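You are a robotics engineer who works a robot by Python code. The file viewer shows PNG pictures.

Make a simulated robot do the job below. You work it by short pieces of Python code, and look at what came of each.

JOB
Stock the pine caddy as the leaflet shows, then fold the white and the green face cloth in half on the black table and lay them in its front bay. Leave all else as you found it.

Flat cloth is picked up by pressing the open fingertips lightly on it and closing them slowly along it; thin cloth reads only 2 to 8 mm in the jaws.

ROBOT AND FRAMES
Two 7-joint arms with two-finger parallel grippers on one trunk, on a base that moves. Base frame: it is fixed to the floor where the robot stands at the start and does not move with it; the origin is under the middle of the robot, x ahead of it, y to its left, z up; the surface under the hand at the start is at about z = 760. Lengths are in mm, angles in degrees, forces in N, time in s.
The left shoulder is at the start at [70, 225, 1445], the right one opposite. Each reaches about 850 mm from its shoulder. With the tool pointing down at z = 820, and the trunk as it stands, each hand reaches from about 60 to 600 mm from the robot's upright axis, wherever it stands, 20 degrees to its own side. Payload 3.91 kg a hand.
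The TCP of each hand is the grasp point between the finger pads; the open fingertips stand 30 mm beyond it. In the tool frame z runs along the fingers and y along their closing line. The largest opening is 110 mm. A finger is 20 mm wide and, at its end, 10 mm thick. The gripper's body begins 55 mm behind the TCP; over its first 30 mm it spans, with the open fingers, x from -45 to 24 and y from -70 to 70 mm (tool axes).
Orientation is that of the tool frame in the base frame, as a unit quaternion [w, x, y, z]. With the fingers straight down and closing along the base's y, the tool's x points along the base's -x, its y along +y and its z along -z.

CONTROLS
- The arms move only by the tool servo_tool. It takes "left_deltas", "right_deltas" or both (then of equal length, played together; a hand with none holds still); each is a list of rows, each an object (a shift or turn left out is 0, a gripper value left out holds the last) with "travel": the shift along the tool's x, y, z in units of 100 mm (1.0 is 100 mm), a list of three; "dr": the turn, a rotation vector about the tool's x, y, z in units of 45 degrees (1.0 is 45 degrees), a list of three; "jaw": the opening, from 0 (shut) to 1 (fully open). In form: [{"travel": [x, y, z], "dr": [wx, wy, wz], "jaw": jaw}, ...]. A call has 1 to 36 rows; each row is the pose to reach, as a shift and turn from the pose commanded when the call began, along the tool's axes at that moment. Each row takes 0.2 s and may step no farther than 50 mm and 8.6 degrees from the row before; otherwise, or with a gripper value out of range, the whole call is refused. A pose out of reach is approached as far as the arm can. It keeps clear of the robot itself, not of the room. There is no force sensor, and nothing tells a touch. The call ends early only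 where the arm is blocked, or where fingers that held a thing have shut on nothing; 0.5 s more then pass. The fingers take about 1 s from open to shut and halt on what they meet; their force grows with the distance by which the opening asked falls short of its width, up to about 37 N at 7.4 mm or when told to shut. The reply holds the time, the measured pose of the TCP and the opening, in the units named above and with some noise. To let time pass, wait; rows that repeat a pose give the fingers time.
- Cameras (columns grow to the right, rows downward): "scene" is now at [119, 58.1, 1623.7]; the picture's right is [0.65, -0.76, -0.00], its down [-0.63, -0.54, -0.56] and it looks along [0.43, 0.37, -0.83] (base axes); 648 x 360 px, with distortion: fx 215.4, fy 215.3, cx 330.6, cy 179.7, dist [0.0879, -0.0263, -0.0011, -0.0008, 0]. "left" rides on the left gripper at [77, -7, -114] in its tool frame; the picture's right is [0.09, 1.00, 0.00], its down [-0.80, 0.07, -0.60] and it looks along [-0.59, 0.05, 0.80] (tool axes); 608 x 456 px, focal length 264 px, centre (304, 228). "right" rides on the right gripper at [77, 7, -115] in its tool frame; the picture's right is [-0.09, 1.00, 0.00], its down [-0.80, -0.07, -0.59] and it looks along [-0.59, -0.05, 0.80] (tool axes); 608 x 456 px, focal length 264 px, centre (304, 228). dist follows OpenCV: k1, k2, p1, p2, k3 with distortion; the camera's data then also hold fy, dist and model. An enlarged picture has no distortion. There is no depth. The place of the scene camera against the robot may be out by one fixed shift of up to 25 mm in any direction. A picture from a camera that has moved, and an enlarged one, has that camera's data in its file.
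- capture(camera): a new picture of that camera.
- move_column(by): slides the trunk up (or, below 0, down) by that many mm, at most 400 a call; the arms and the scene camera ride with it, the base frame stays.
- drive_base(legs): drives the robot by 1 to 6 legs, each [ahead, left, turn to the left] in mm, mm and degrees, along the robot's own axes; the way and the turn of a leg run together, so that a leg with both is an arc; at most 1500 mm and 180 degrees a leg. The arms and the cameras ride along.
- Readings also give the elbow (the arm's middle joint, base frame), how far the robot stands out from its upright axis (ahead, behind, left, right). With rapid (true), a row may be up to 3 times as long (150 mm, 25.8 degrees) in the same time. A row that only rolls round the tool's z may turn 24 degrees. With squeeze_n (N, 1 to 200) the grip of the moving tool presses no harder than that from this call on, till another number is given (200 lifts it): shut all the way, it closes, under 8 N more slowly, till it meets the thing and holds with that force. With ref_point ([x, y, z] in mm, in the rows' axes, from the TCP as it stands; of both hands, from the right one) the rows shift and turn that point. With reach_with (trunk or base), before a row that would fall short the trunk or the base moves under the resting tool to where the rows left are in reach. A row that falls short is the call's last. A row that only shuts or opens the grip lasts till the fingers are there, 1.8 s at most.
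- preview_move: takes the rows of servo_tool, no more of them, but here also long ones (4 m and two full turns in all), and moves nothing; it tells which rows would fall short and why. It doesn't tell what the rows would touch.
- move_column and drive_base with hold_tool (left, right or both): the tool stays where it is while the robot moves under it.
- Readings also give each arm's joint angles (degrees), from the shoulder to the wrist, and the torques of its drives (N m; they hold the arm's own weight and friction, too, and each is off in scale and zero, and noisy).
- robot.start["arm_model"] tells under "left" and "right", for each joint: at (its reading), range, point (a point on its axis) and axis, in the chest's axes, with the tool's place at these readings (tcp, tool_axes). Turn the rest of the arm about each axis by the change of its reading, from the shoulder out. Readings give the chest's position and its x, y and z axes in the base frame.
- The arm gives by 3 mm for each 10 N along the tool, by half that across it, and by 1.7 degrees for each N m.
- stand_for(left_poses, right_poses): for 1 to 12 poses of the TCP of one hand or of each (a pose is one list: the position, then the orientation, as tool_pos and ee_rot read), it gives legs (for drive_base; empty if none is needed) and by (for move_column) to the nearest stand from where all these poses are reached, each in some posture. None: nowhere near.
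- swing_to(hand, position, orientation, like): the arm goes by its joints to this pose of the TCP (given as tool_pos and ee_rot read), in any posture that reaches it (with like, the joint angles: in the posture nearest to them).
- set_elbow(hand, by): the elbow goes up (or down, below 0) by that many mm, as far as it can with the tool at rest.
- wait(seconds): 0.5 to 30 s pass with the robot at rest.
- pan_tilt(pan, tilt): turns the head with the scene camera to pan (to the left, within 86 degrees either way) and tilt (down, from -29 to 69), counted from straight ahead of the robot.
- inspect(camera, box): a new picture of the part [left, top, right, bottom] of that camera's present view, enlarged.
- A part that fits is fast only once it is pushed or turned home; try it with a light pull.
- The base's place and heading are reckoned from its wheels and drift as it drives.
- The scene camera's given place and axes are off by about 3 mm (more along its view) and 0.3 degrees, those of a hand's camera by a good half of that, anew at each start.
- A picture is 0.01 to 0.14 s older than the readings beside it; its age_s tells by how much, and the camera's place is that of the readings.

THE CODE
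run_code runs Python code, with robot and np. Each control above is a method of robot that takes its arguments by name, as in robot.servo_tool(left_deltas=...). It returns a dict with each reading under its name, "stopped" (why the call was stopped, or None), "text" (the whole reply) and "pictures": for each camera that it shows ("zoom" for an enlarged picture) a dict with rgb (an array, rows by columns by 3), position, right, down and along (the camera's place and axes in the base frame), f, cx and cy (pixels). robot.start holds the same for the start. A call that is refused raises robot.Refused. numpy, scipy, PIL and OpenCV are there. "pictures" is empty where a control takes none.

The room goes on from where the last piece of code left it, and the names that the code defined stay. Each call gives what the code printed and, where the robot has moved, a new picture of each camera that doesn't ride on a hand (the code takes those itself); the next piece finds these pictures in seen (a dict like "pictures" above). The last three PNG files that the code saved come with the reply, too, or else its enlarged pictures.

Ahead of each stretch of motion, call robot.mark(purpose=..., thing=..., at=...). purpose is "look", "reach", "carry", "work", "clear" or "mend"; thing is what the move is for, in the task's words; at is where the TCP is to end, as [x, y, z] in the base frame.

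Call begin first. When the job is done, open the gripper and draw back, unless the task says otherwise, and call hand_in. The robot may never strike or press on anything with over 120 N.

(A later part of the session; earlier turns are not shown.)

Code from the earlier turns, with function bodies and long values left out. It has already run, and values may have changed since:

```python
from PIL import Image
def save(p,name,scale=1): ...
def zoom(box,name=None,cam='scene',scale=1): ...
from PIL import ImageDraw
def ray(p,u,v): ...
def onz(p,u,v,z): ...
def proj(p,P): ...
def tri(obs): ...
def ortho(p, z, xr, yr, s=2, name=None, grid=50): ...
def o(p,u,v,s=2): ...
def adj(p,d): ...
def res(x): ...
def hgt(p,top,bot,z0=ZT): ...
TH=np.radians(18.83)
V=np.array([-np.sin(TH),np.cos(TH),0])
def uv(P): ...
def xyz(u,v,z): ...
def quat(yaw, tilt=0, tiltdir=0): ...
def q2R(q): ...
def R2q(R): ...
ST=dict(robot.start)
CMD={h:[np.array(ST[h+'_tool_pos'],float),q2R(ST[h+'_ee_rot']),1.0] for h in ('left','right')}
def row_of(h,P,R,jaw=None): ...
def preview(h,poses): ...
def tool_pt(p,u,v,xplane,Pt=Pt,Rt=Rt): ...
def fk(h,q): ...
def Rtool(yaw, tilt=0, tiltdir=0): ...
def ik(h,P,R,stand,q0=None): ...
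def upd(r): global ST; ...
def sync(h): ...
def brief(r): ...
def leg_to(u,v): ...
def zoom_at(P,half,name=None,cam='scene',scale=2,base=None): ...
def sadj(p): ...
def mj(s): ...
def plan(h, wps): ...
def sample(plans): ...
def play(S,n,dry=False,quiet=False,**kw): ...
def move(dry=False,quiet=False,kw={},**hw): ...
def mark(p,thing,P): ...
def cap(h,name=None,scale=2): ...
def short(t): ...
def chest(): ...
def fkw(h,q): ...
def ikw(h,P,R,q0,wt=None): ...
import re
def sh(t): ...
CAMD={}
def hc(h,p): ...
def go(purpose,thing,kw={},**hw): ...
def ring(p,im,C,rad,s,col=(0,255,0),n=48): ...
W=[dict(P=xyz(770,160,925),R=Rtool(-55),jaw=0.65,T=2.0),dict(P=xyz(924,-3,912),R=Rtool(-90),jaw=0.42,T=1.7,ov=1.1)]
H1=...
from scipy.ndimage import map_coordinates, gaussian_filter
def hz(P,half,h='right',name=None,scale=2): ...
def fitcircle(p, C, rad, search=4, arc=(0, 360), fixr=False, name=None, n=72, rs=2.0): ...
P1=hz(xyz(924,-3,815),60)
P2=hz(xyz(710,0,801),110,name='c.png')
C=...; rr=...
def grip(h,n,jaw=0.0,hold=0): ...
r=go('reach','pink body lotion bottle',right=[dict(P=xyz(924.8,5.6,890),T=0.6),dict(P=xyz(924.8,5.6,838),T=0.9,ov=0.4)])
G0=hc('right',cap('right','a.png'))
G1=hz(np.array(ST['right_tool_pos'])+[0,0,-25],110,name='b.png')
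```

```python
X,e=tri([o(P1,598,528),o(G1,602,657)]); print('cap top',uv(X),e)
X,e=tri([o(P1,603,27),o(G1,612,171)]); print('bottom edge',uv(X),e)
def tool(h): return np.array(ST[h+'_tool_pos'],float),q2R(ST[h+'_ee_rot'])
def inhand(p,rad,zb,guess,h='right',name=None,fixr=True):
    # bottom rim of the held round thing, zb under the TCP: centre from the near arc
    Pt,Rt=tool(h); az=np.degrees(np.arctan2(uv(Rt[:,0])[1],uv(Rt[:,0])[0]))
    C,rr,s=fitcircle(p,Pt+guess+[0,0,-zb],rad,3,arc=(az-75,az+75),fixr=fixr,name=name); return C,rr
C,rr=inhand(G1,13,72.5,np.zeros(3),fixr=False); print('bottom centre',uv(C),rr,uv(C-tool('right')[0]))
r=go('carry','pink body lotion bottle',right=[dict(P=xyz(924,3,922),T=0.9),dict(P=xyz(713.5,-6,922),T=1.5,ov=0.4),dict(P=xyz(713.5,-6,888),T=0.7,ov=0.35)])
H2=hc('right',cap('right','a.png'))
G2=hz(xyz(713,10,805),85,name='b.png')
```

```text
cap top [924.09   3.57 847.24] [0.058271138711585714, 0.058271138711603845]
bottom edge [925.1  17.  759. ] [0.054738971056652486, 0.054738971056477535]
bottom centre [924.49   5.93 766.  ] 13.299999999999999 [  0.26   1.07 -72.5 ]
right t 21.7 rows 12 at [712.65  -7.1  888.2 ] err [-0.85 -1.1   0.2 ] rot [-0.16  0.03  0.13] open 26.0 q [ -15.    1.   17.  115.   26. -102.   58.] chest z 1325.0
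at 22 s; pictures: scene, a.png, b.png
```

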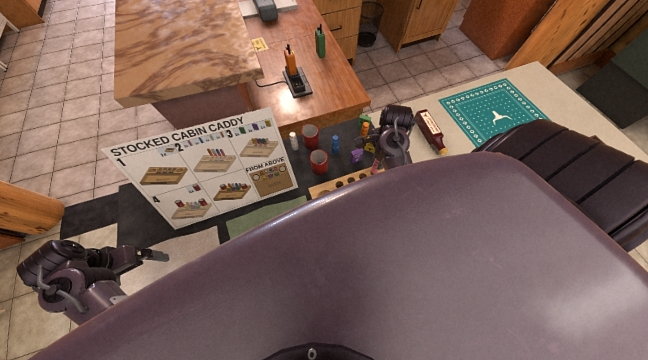

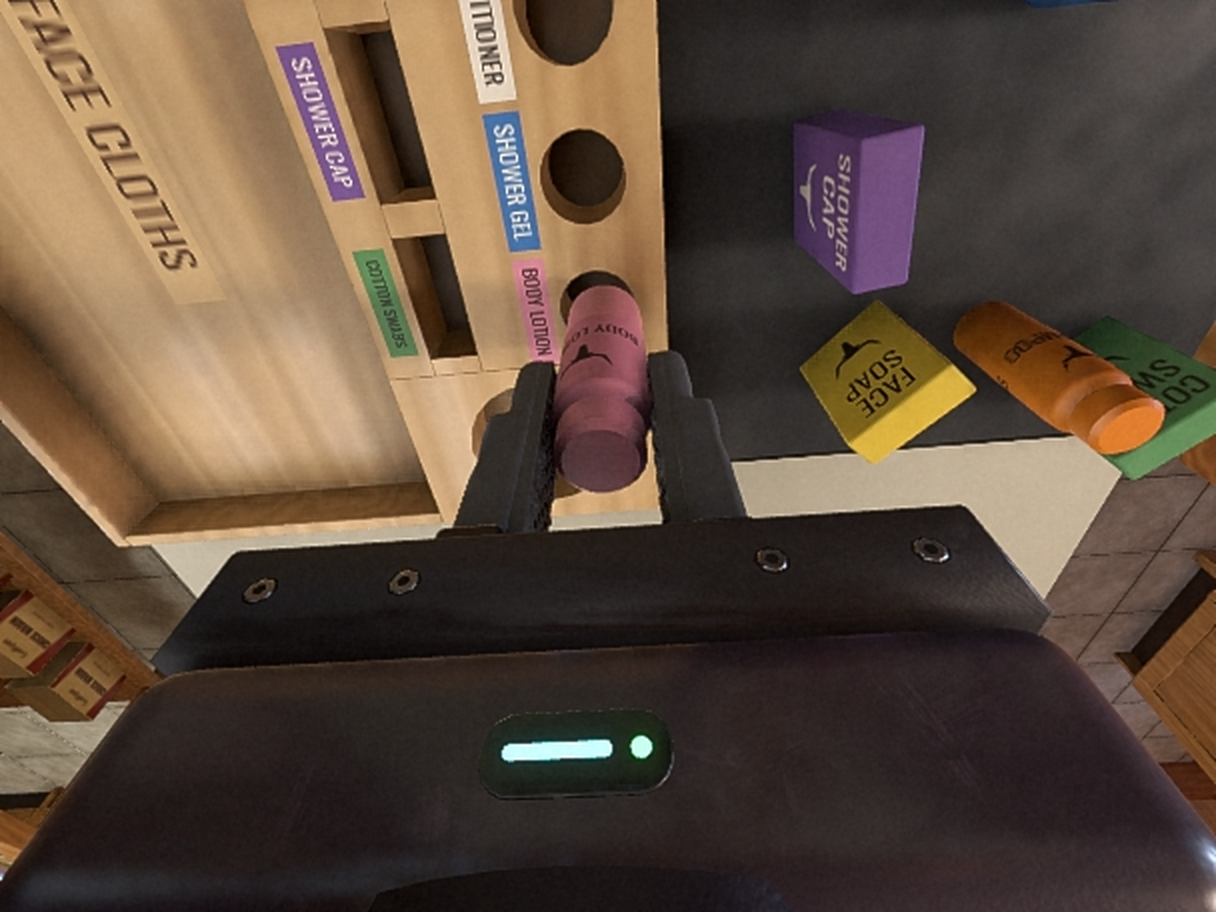

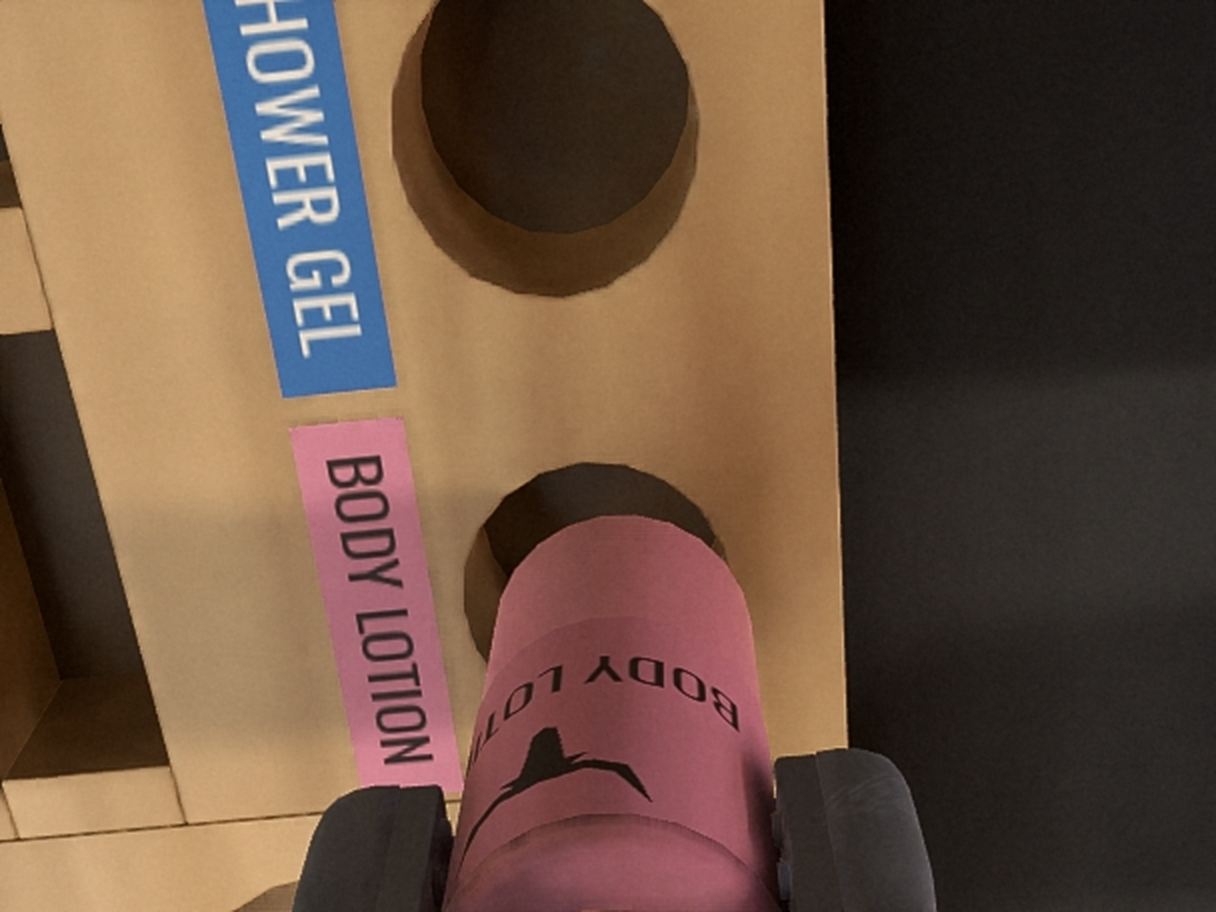

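```python
for a,b in [((121,381),(289,428)),((186,376),(403,418)),((103,362),(283,398)),((173,355),(397,387)),((157,602),(170,766)),((187,639),(187,822))]:
    X,e=tri([o(P2,*a),o(G2,*b)]); print(uv(X),np.round(e,2))
for ZC in (795,797,799,801.5):
    C1_,r1,s=fitcircle(G2,onz(G2,596/2,590/2,ZC),14.6,3,arc=(0,200)); 
    C2_,r2,s=fitcircle(H2,onz(H2,583/2,176/2,ZC),14.6,3)
    print(ZC,'hole3',uv(C1_),r1,'hole2',uv(C2_),r2)
for zb in (72.5,76,79):
    C,rr=inhand(G2,13.2,zb,xyz(0,1,0),fixr=False); print(zb,'bottom',uv(C),rr)
print('hole floor', [ (z,fitcircle(G2,onz(G2,556/2,95/2,z),14.6,3,arc=(180,360))[:2]) for z in (762,770)])
```

```text
[679.87  13.78 798.37] [0.06 0.06]
[692.07  14.05 799.67] [0. 0.]
[679.98  17.   799.04] [0.07 0.07]
[691.9   17.14 799.28] [0.08 0.08]
[658.67 -22.94 798.77] [0.06 0.06]
[659.05 -30.14 798.97] [0.06 0.06]
795 hole3 [710.05  -8.72 795.  ] 15.1 hole2 [709.43  38.11 795.  ] 14.7
797 hole3 [710.09  -7.85 797.  ] 14.9 hole2 [709.54  38.4  797.  ] 14.7
799 hole3 [710.2  -7.1 799. ] 14.7 hole2 [709.65  38.7  799.  ] 14.5
801.5 hole3 [710.37  -6.07 801.5 ] 14.5 hole2 [709.79  39.07 801.5 ] 14.299999999999999
72.5 bottom [713.26  -5.56 815.7 ] 13.1
76 bottom [713.09  -6.98 812.2 ] 13.299999999999999
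79 bottom [710.71  -3.11 809.2 ] 13.899999999999999
hole floor [(762, (array([659.08, 264.74, 762.  ]), np.float64(15.1))), (770, (array([659.2 , 265.79, 770.  ]), np.float64(14.5)))]
at 22 s; pictures: none, as the robot has not moved
```

```python
ZC=798.4; ZT=762.5
def cu(h): return uv(CMD[h][0])
r=go('carry','pink body lotion bottle',right=[dict(P=xyz(710.6,-6.3,881),T=0.6),dict(P=xyz(710.6,-6.3,846.5),T=1.2,ov=0.15)])
G3=hz(np.array(ST['right_tool_pos'])+[0,0,-25],110,name='b.png')
print(ST['right_joint torques'])
```

```text
right t 24.5 rows 9 at [710.12  -7.71 847.2 ] err [-0.48 -1.41  0.7 ] rot [-0.07  0.09  0.13] open 26.0 q [-15.  -3.  19. 109.  26. -95.  55.] chest z 1325.0
[4.61, 1.94, 0.43, 7.94, -0.09, -0.1, -0.06]
at 25 s; pictures: scene, b.png
```

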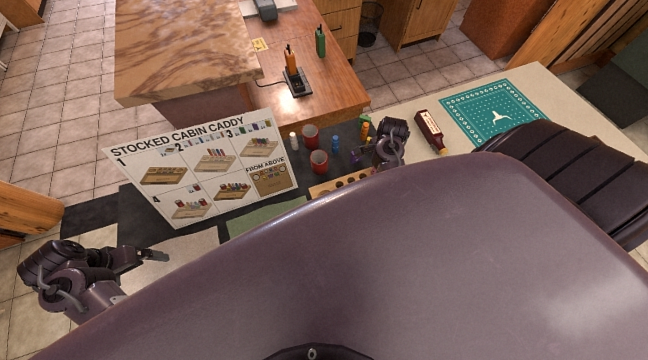

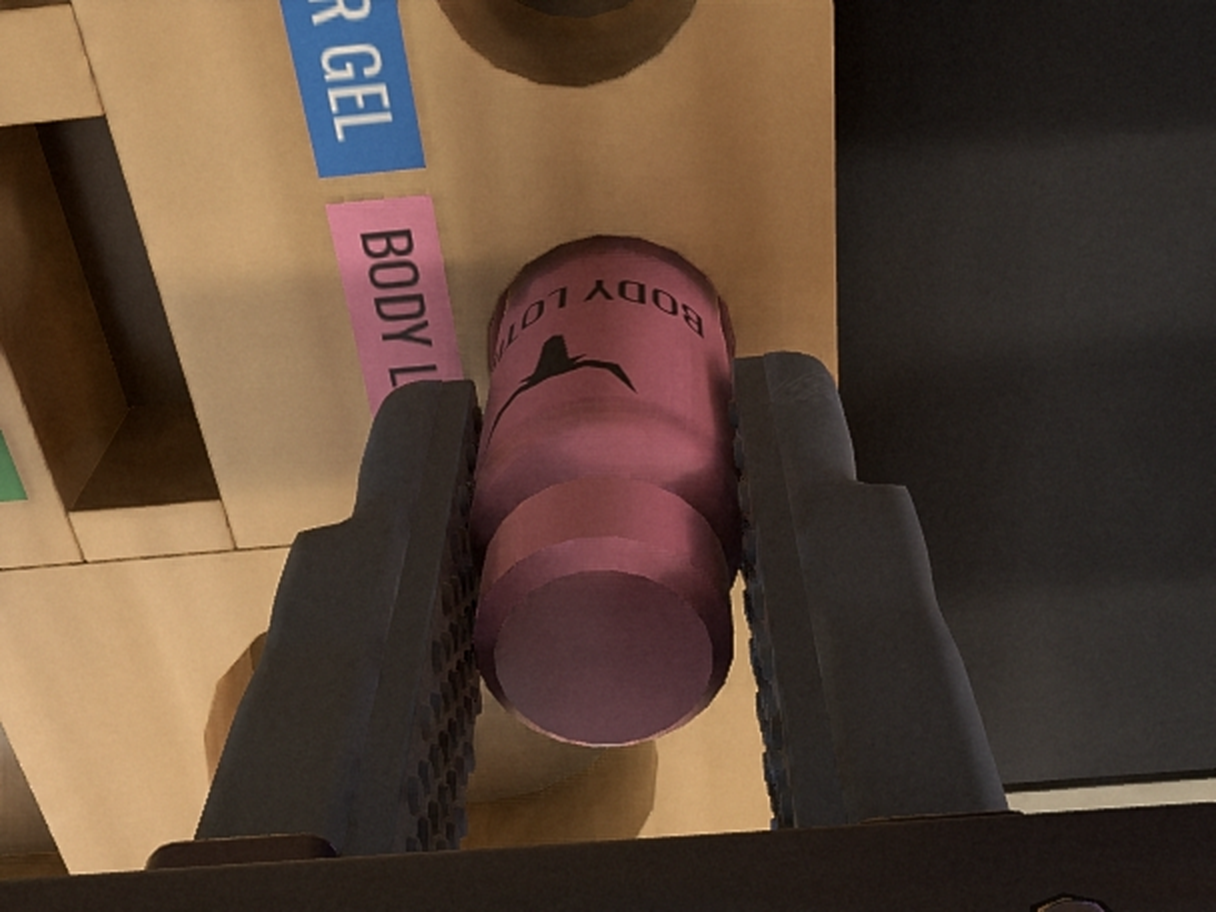

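```python
ZB=847.6
Cb,rr,s=fitcircle(G0,onz(G0,228/2,65/2,ZB),9.6,3,arc=(180,400),rs=1); print('blue',uv(Cb),rr)
def release(h,jaw,thing,P):
    mark('clear',thing,P)
    r=robot.servo_tool(**{h+'_deltas':[{'jaw':float(jaw)}]}); upd(r); CMD[h][2]=jaw; print('open',r['time_s'],r[h+'_opening'])
release('right',0.42,'pink body lotion bottle',CMD['right'][0])
G4=hz(np.array(ST['right_tool_pos'])+[0,0,-25],110,name='b.png')
OFF=xyz(0.6,1.0,0)
b=uv(Cb)
r=go('reach','blue shower gel bottle',right=[dict(P=xyz(710.6,-6.3,905),T=0.7),dict(P=xyz(b[0],b[1],900)+OFF,T=1.4,ov=0.25)])
H3=hc('right',cap('right','a.png'))
P1=hz(xyz(b[0],b[1],815),60)
C,rr,s=fitcircle(P1,Cb,9.6,3,name='c.png',rs=1); print('blue top',uv(C),rr)
```

```text
blue [873.81  85.23 847.6 ] 11.1
open 25.3 46.0
right t 27.9 rows 10 at [873.74  85.15 900.  ] err [-0.67 -1.08  0.  ] rot [-0.07  0.09  0.13] open 46.0 q [  14.    6.    1.   86.   26. -102.   72.] chest z 1325.0
blue top [873.81  84.59 847.6 ] 10.299999999999999
at 28 s; pictures: scene, b.png, a.png, c.png
```

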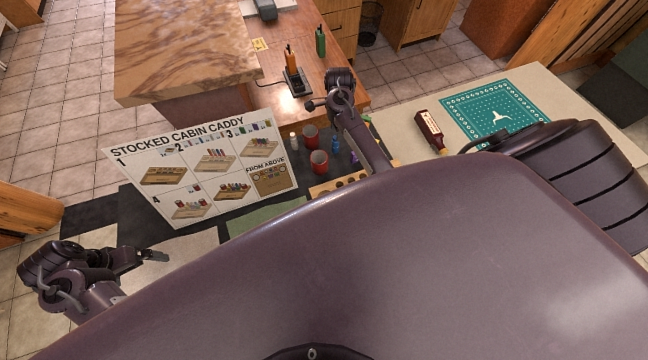

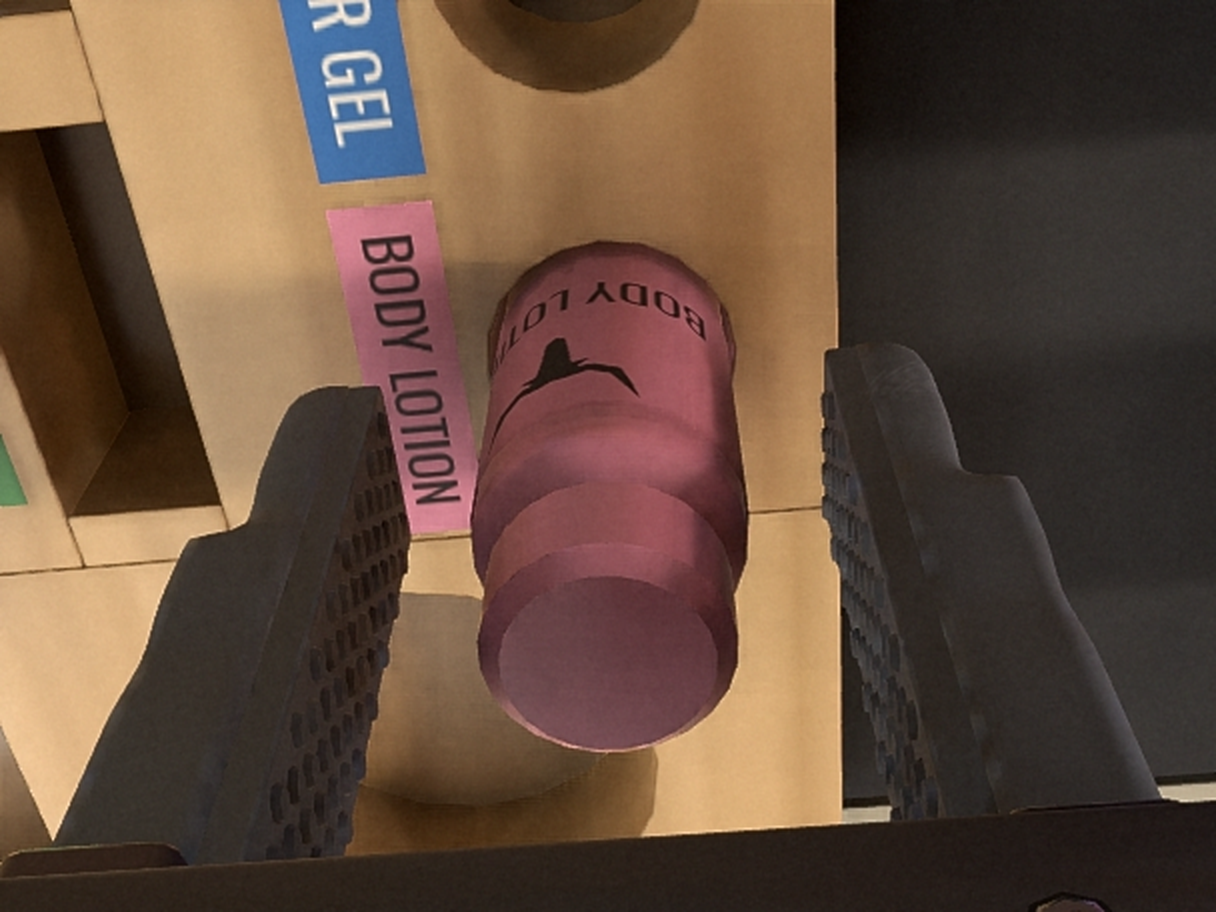

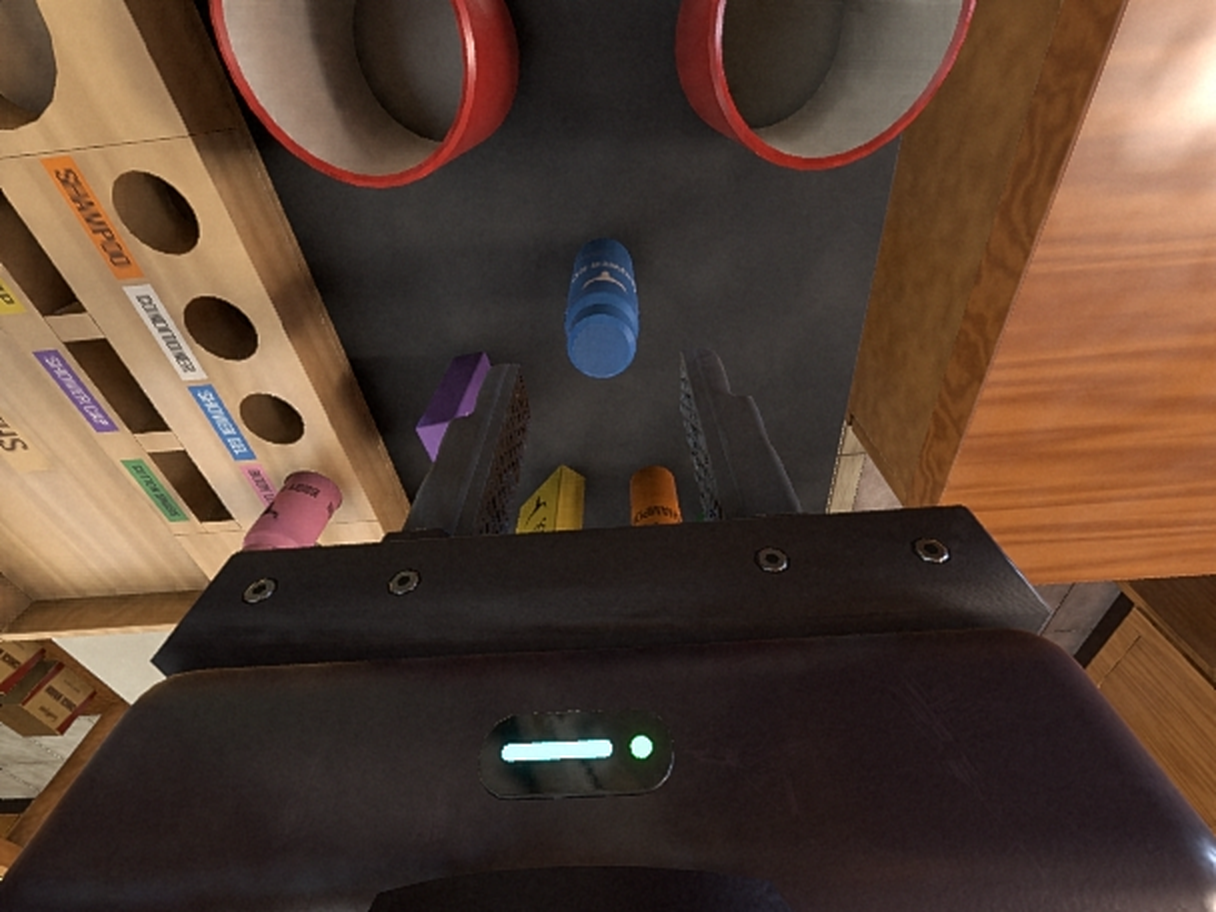

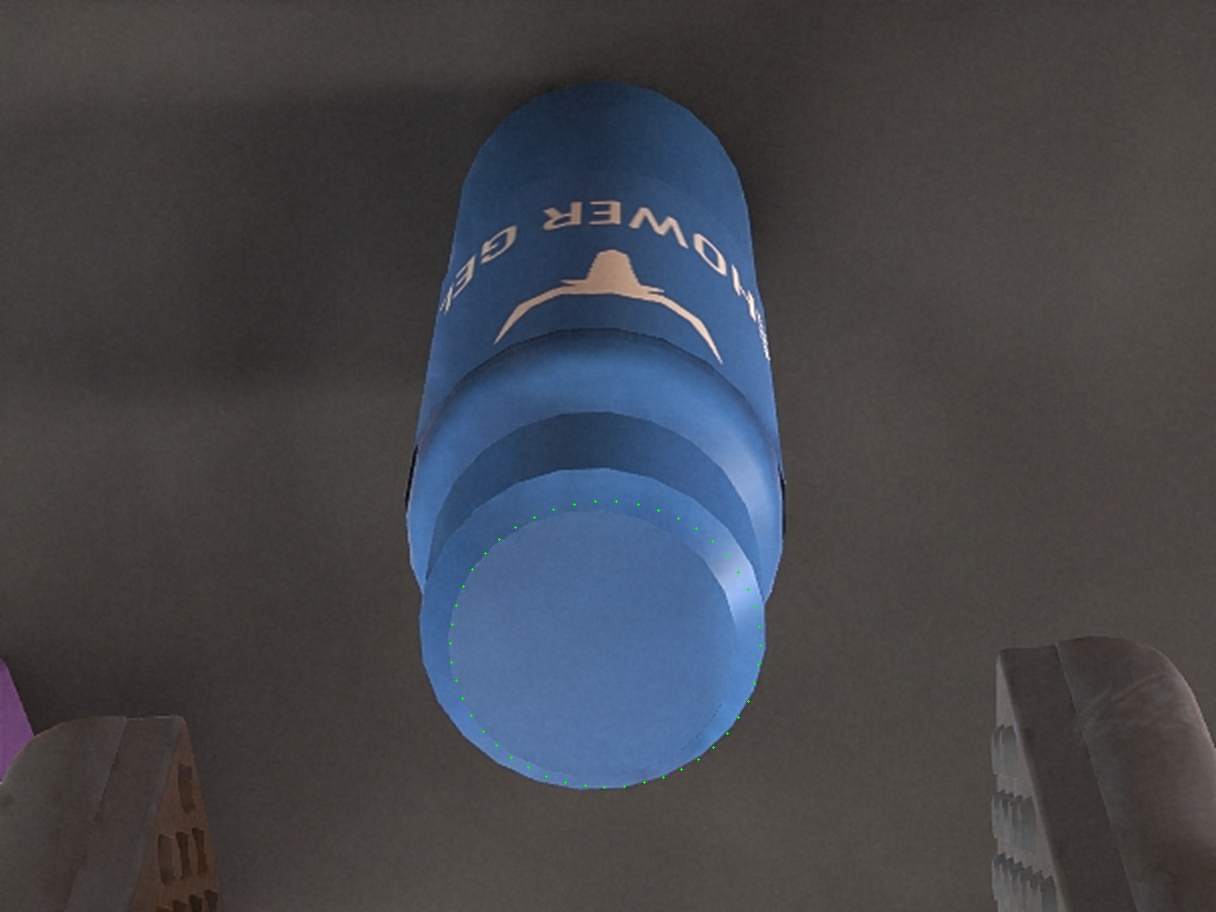

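```python
def capfit(p,guess,name=None): 
    g=np.array(guess,float); g[2]=845.6; return fitcircle(p,g,11.45,3,rs=0.4,name=name)
C,rr,s=capfit(P1,C); print(uv(C),rr); b=uv(C)
r=go('reach','blue shower gel bottle',right=[dict(P=xyz(b[0],b[1],838)+OFF,T=1.0)])
grip('right',10)
Gb=hc('right',cap('right'))
hole=xyz(709.6,38.6,0)
r=go('carry','blue shower gel bottle',right=[dict(P=xyz(b[0],b[1],922),T=0.9),dict(P=hole+[0,0,922]+OFF,T=1.4,ov=0.4),dict(P=hole+[0,0,886]+OFF,T=0.7,ov=0.35)])
H4=hc('right',cap('right','a.png'))
def align(hole,zb,rb=13.3,rh=14.7,half=85,name='b.png'):
    p=hz(hole*[1,1,0]+[0,0,805]+8*V,half)
    Ch,r1,s=fitcircle(p,hole*[1,1,0]+[0,0,ZC],rh,3,arc=(10,170),rs=0.3)
    Cb,r2=inhand(p,rb,zb,np.zeros(3))
    im=Image.fromarray(p['rgb'].astype(np.uint8)).resize((1216,912),Image.LANCZOS); ring(p,im,Ch,r1,2); ring(p,im,Cb,r2,2,(255,255,0)); im.save(name)
    d=(Ch-Cb)*[1,1,0]; print('hole',uv(Ch),r1,'thing',uv(Cb),r2,'shift',uv(d)); return d
d=align(hole,76)
```

```text
[872.92  84.79 845.6 ] 11.549999999999999
right t 29.4 rows 5 at [873.36  84.64 837.7 ] err [-0.16 -1.15 -0.3 ] rot [-0.07  0.09  0.13] open 46.0 q [ 14.   2.   5.  77.  25. -92.  70.] chest z 1325.0
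grip right t 31.5 26.0 [872.86  84.71 838.2 ] None
right t 34.3 rows 12 at [709.17  38.15 885.7 ] err [-1.03 -1.45 -0.3 ] rot [-0.    0.    0.13] open 26.0 q [ -17.    4.    8.  116.   31. -101.   63.] chest z 1325.0
hole [709.57  38.51 798.4 ] 14.899999999999999 thing [709.34  39.57 809.7 ] 13.3 shift [ 0.23 -1.07 -0.  ]
at 34 s; pictures: scene, a.png, b.png
```

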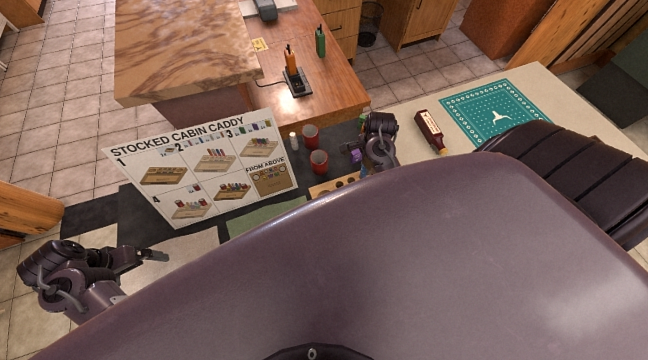

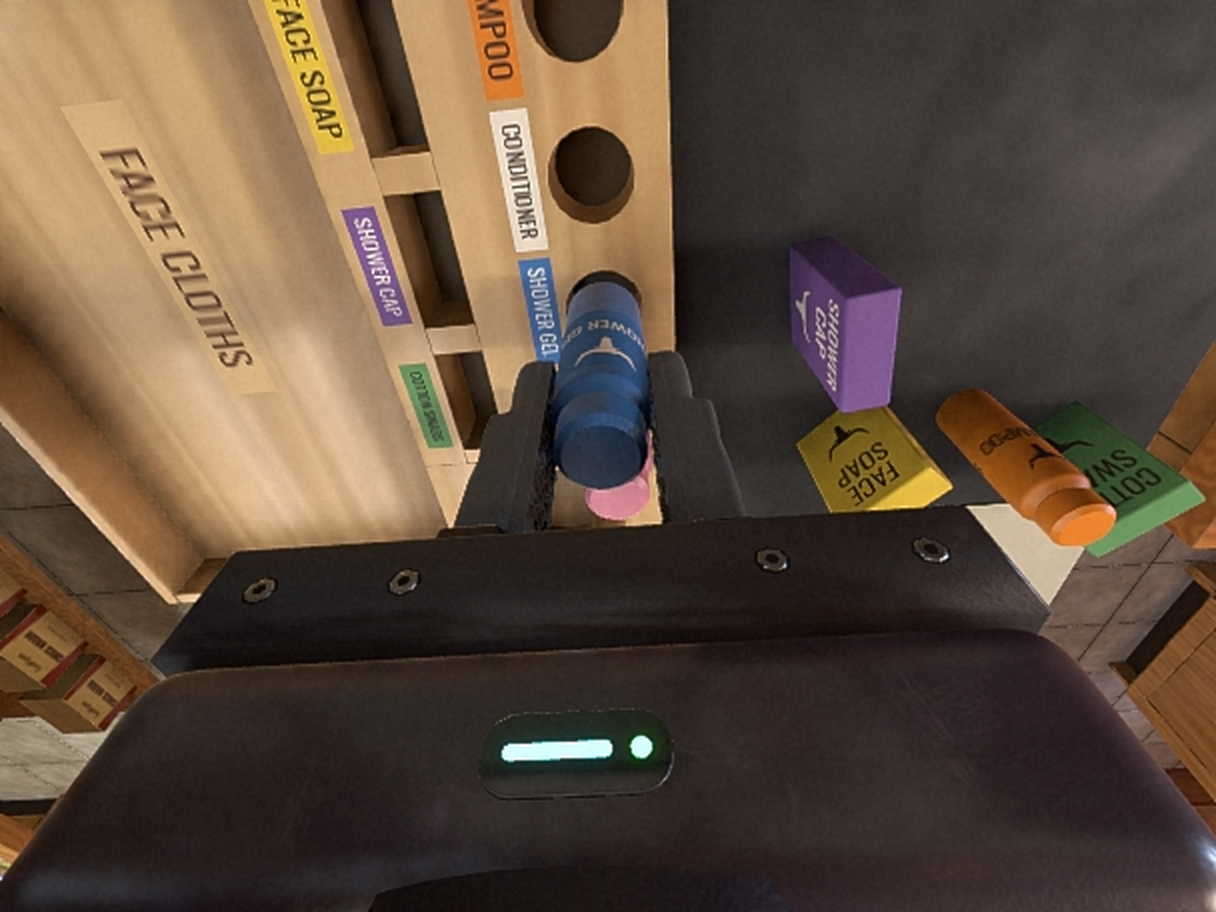

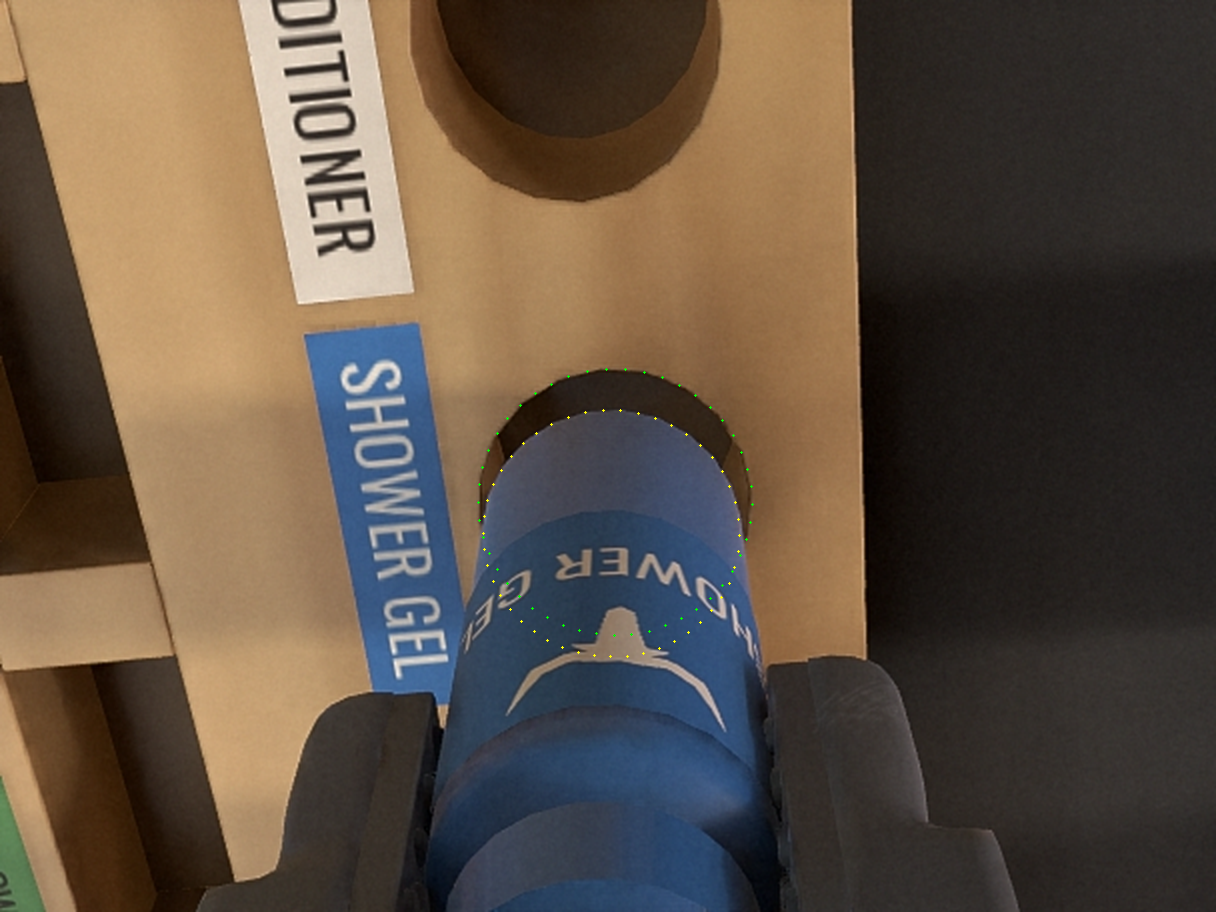

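```python
K1=hz(xyz(680,75,798),150,name='a.png')
h1,rr,s=fitcircle(K1,onz(H4,591/2,174/2,ZC),14.7,3,rs=0.3); print('h1',uv(h1),rr)
K2=hz(xyz(850,-30,810),140,name='c.png')
def insert(d,ztop,zend,thing):
    P=CMD['right'][0]+d
    return go('carry',thing,right=[dict(P=P*[1,1,0]+[0,0,ztop],T=0.5),dict(P=P*[1,1,0]+[0,0,zend],T=1.1,ov=0.25)])
r=insert(d*0.85,881,846.5,'blue shower gel bottle')
G3=hz(np.array(ST['right_tool_pos'])+[0,0,-25],110,name='b.png')
```

```text
h1 [709.09  84.5  798.4 ] 14.7
right t 36.1 rows 7 at [709.92  37.58 846.9 ] err [-0.47 -1.12  0.4 ] rot [-0.03 -0.16  0.13] open 26.0 q [-17.  -0.   9. 110.  31. -94.  60.] chest z 1325.0
at 36 s; pictures: scene, a.png, c.png, b.png
```

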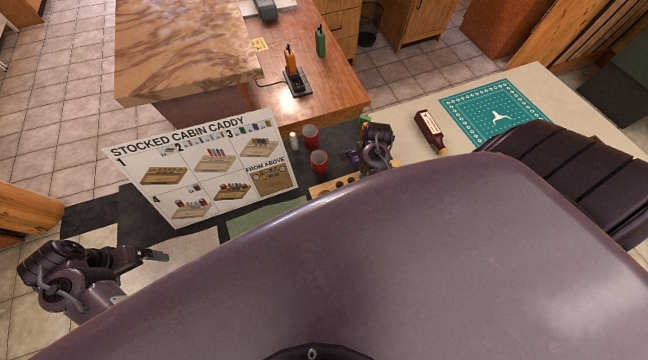

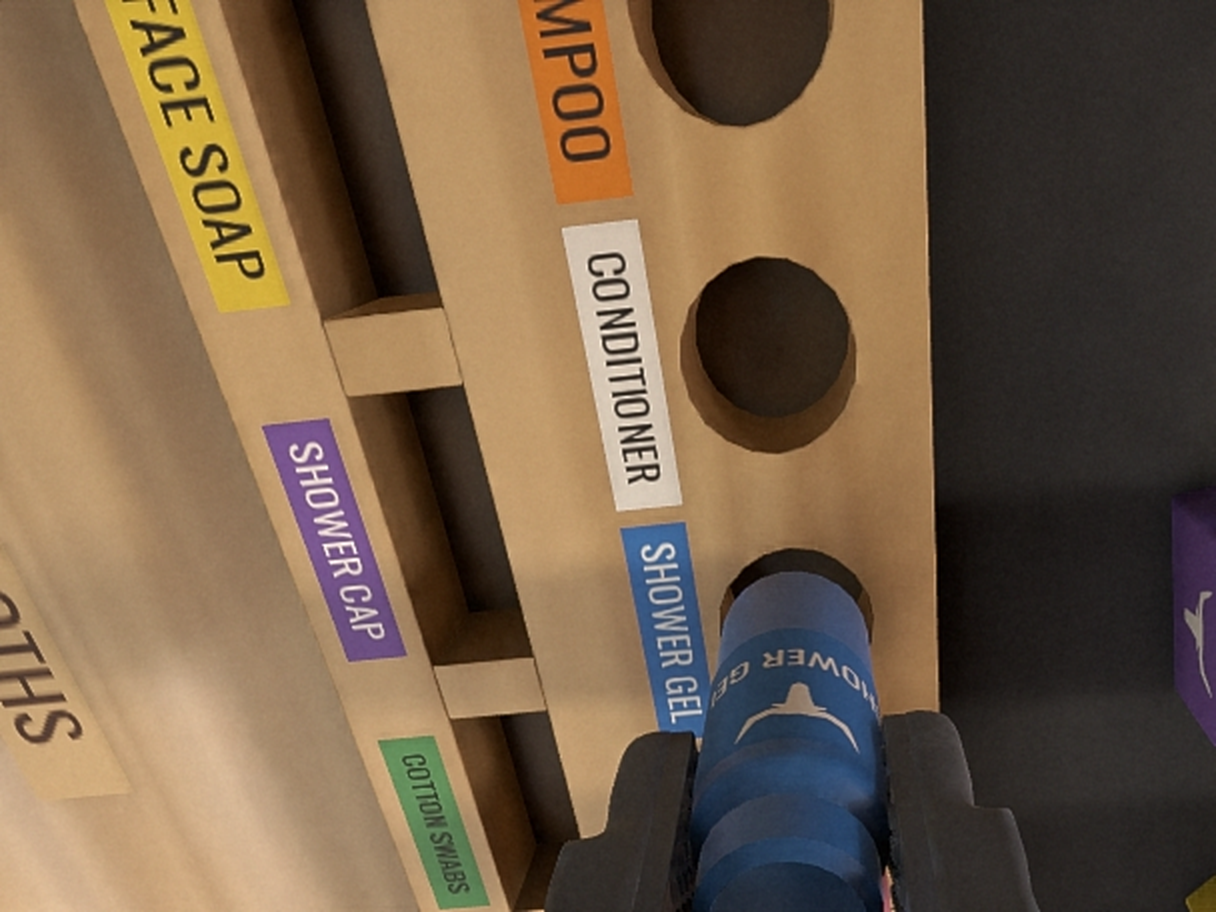

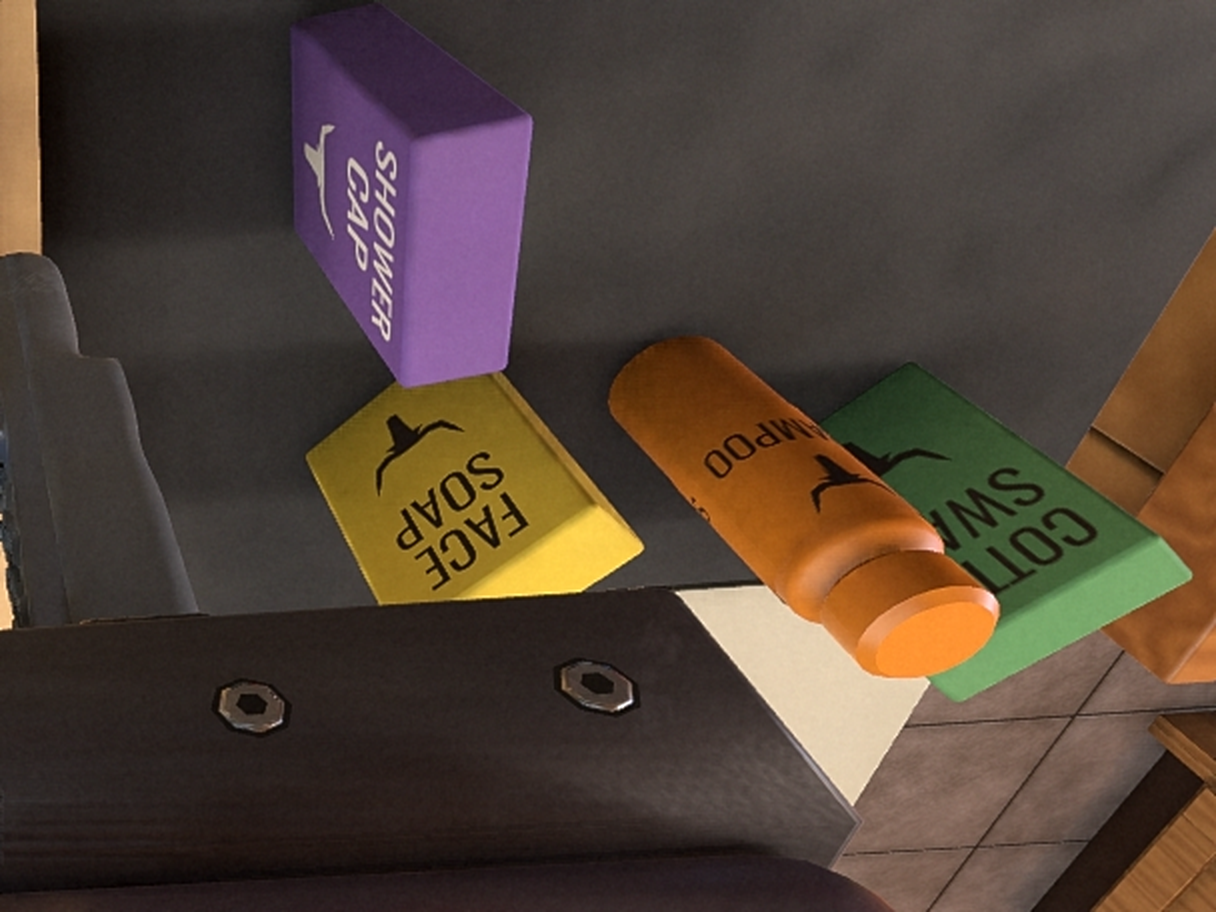

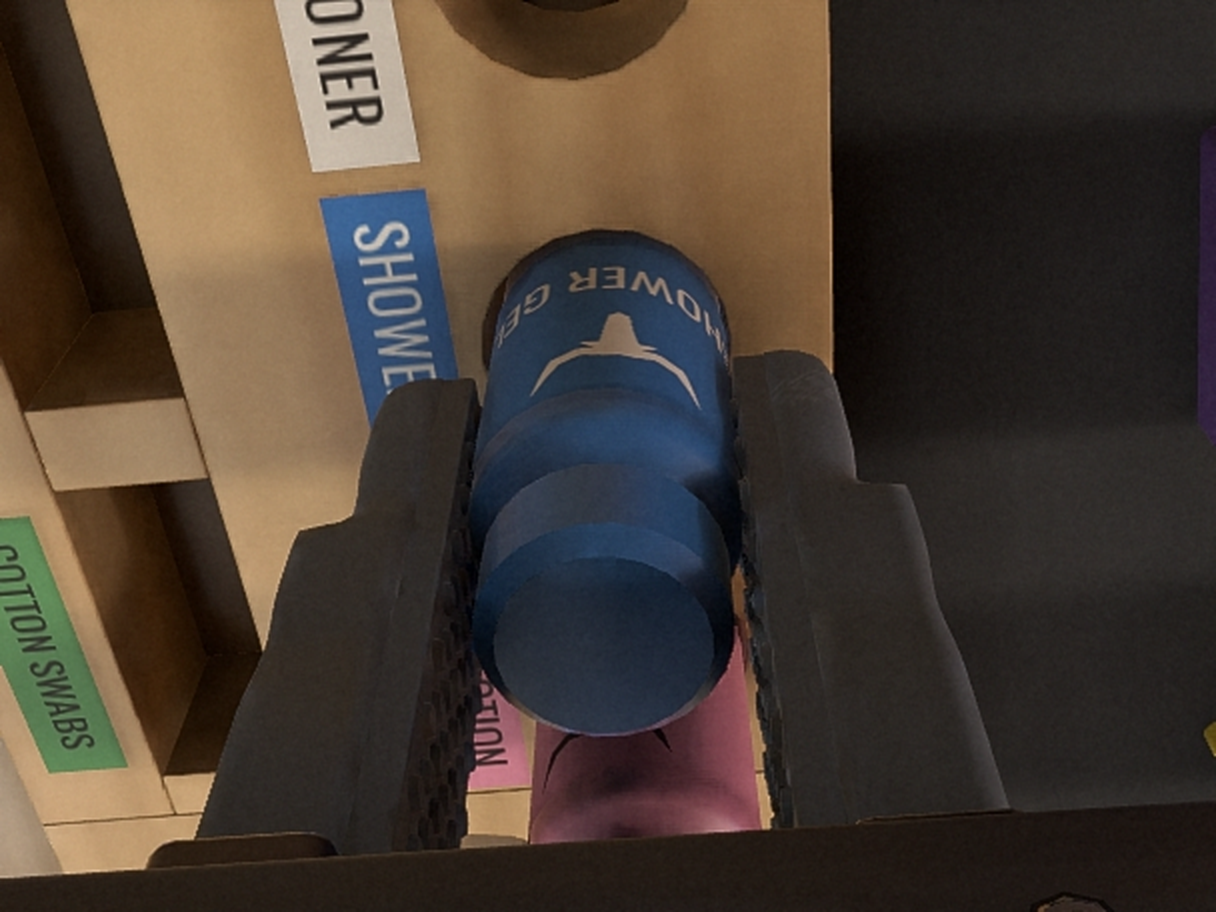

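```python
release('right',0.42,'blue shower gel bottle',CMD['right'][0])
Rw=Rtool(-90,25,90); 
ok=[]
for yaw in (-110,-105,-100,-95,-90):
    R2=Rtool(yaw,25,yaw+180)
    ps=[(xyz(710,38,905),Rtool(-90)),(xyz(830,110,910),Rtool(-90,12,90)),(xyz(941,200,902),Rw),(xyz(942,230,838),Rw),(xyz(942,226,880),Rw),(xyz(940,205,935),Rw),(xyz(850,110,930),R2),(xyz(709,84,915),R2),(xyz(709,84,846),R2),(xyz(709,60,905),R2),(xyz(890,-45,905),Rtool(-80))]
    print(yaw,sh(preview('right',ps)))
```

```text
open 37.1 46.0
-110 row 9 row 9: the arm would meet the robot's body
-105 row 9 row 9: the arm would meet the robot's body
-100 row 9 row 9: the arm would meet the robot's body
-95 row 9 row 9: the arm would meet the robot's body
-90 row 8, 9, 10 row 8: the arm would meet the robot's body
at 37 s; pictures: scene
```

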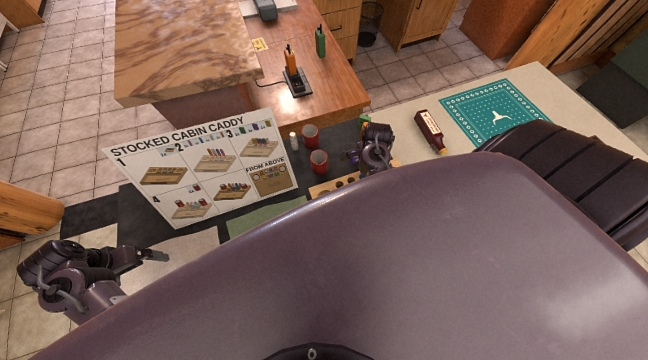

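```python
for tilt in (19,22,25):
  Rw=Rtool(-90,tilt,90)
  for zg in (838,848):
    out=[]
    for yaw in (-105,-100,-95,-90,-85,-80,-70):
        R2=Rtool(yaw,tilt,yaw+180)
        ps=[(xyz(710,38,905),Rtool(-90)),(xyz(830,110,910),Rtool(-90,12,90)),(xyz(941,200,902),Rw),(xyz(942,230,zg),Rw),(xyz(942,226,880),Rw),(xyz(940,205,zg+95),Rw),(xyz(850,110,zg+70),R2),(xyz(709,84,zg+50),R2),(xyz(709,84,zg+8),R2),(xyz(709,75,895),R2),(xyz(890,-45,905),Rtool(-80))]
        t=preview('right',ps); m=re.search(r'short: row ([\d, ]+)\(.*?short by ([\d.]+)',t); out.append(f"{yaw}:"+(m.group(1)+'by'+m.group(2) if m else 'ok'))
    print(tilt,zg,' | '.join(out))
```

```text
19 838 -105:9 by11.0 | -100:ok | -95:ok | -90:ok | -85:ok | -80:ok | -70:ok
19 848 -105:ok | -100:ok | -95:ok | -90:ok | -85:ok | -80:ok | -70:ok
22 838 -105:ok | -100:ok | -95:ok | -90:ok | -85:ok | -80:ok | -70:10 by3.0
22 848 -105:7 by76.0 | -100:7 by78.0 | -95:7 by78.0 | -90:9 by30.0 | -85:9 by21.0 | -80:9 by21.0 | -70:8, 9, 10 by66.0
25 838 -105:9 by9.0 | -100:ok | -95:ok | -90:9 by11.0 | -85:9 by11.0 | -80:9, 10 by9.0 | -70:8, 9, 10 by78.0
25 848 -105:ok | -100:ok | -95:9 by9.0 | -90:ok | -85:9 by20.0 | -80:8, 9, 10 by53.0 | -70:8, 9, 10 by119.0
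at 37 s; pictures: scene
```

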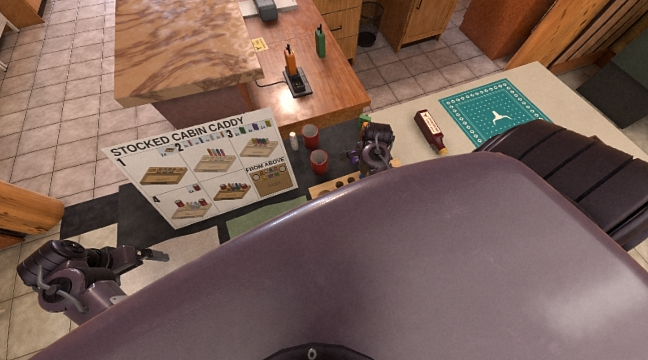

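```python
Rw=Rtool(-90,21,90)
W=[dict(P=xyz(710.4,38.7,905),T=0.7),dict(P=xyz(935,150,905),R=Rw,T=1.7,ov=0.25),dict(P=xyz(942,205,900),T=1.0,ov=0.6)]
r=go('reach','white conditioner bottle',right=W)
H5=hc('right',cap('right','a.png'))
P1=hz(xyz(941,231,830),70,name='b.png')
```

```text
right t 40.5 rows 13 at [941.16 204.15 899.9 ] err [-0.84 -0.85 -0.1 ] rot [0.1  0.19 0.17] open 46.0 q [ 33. -12.  18.  64.  30. -94.  61.] chest z 1325.0
at 41 s; pictures: scene, a.png, b.png
```

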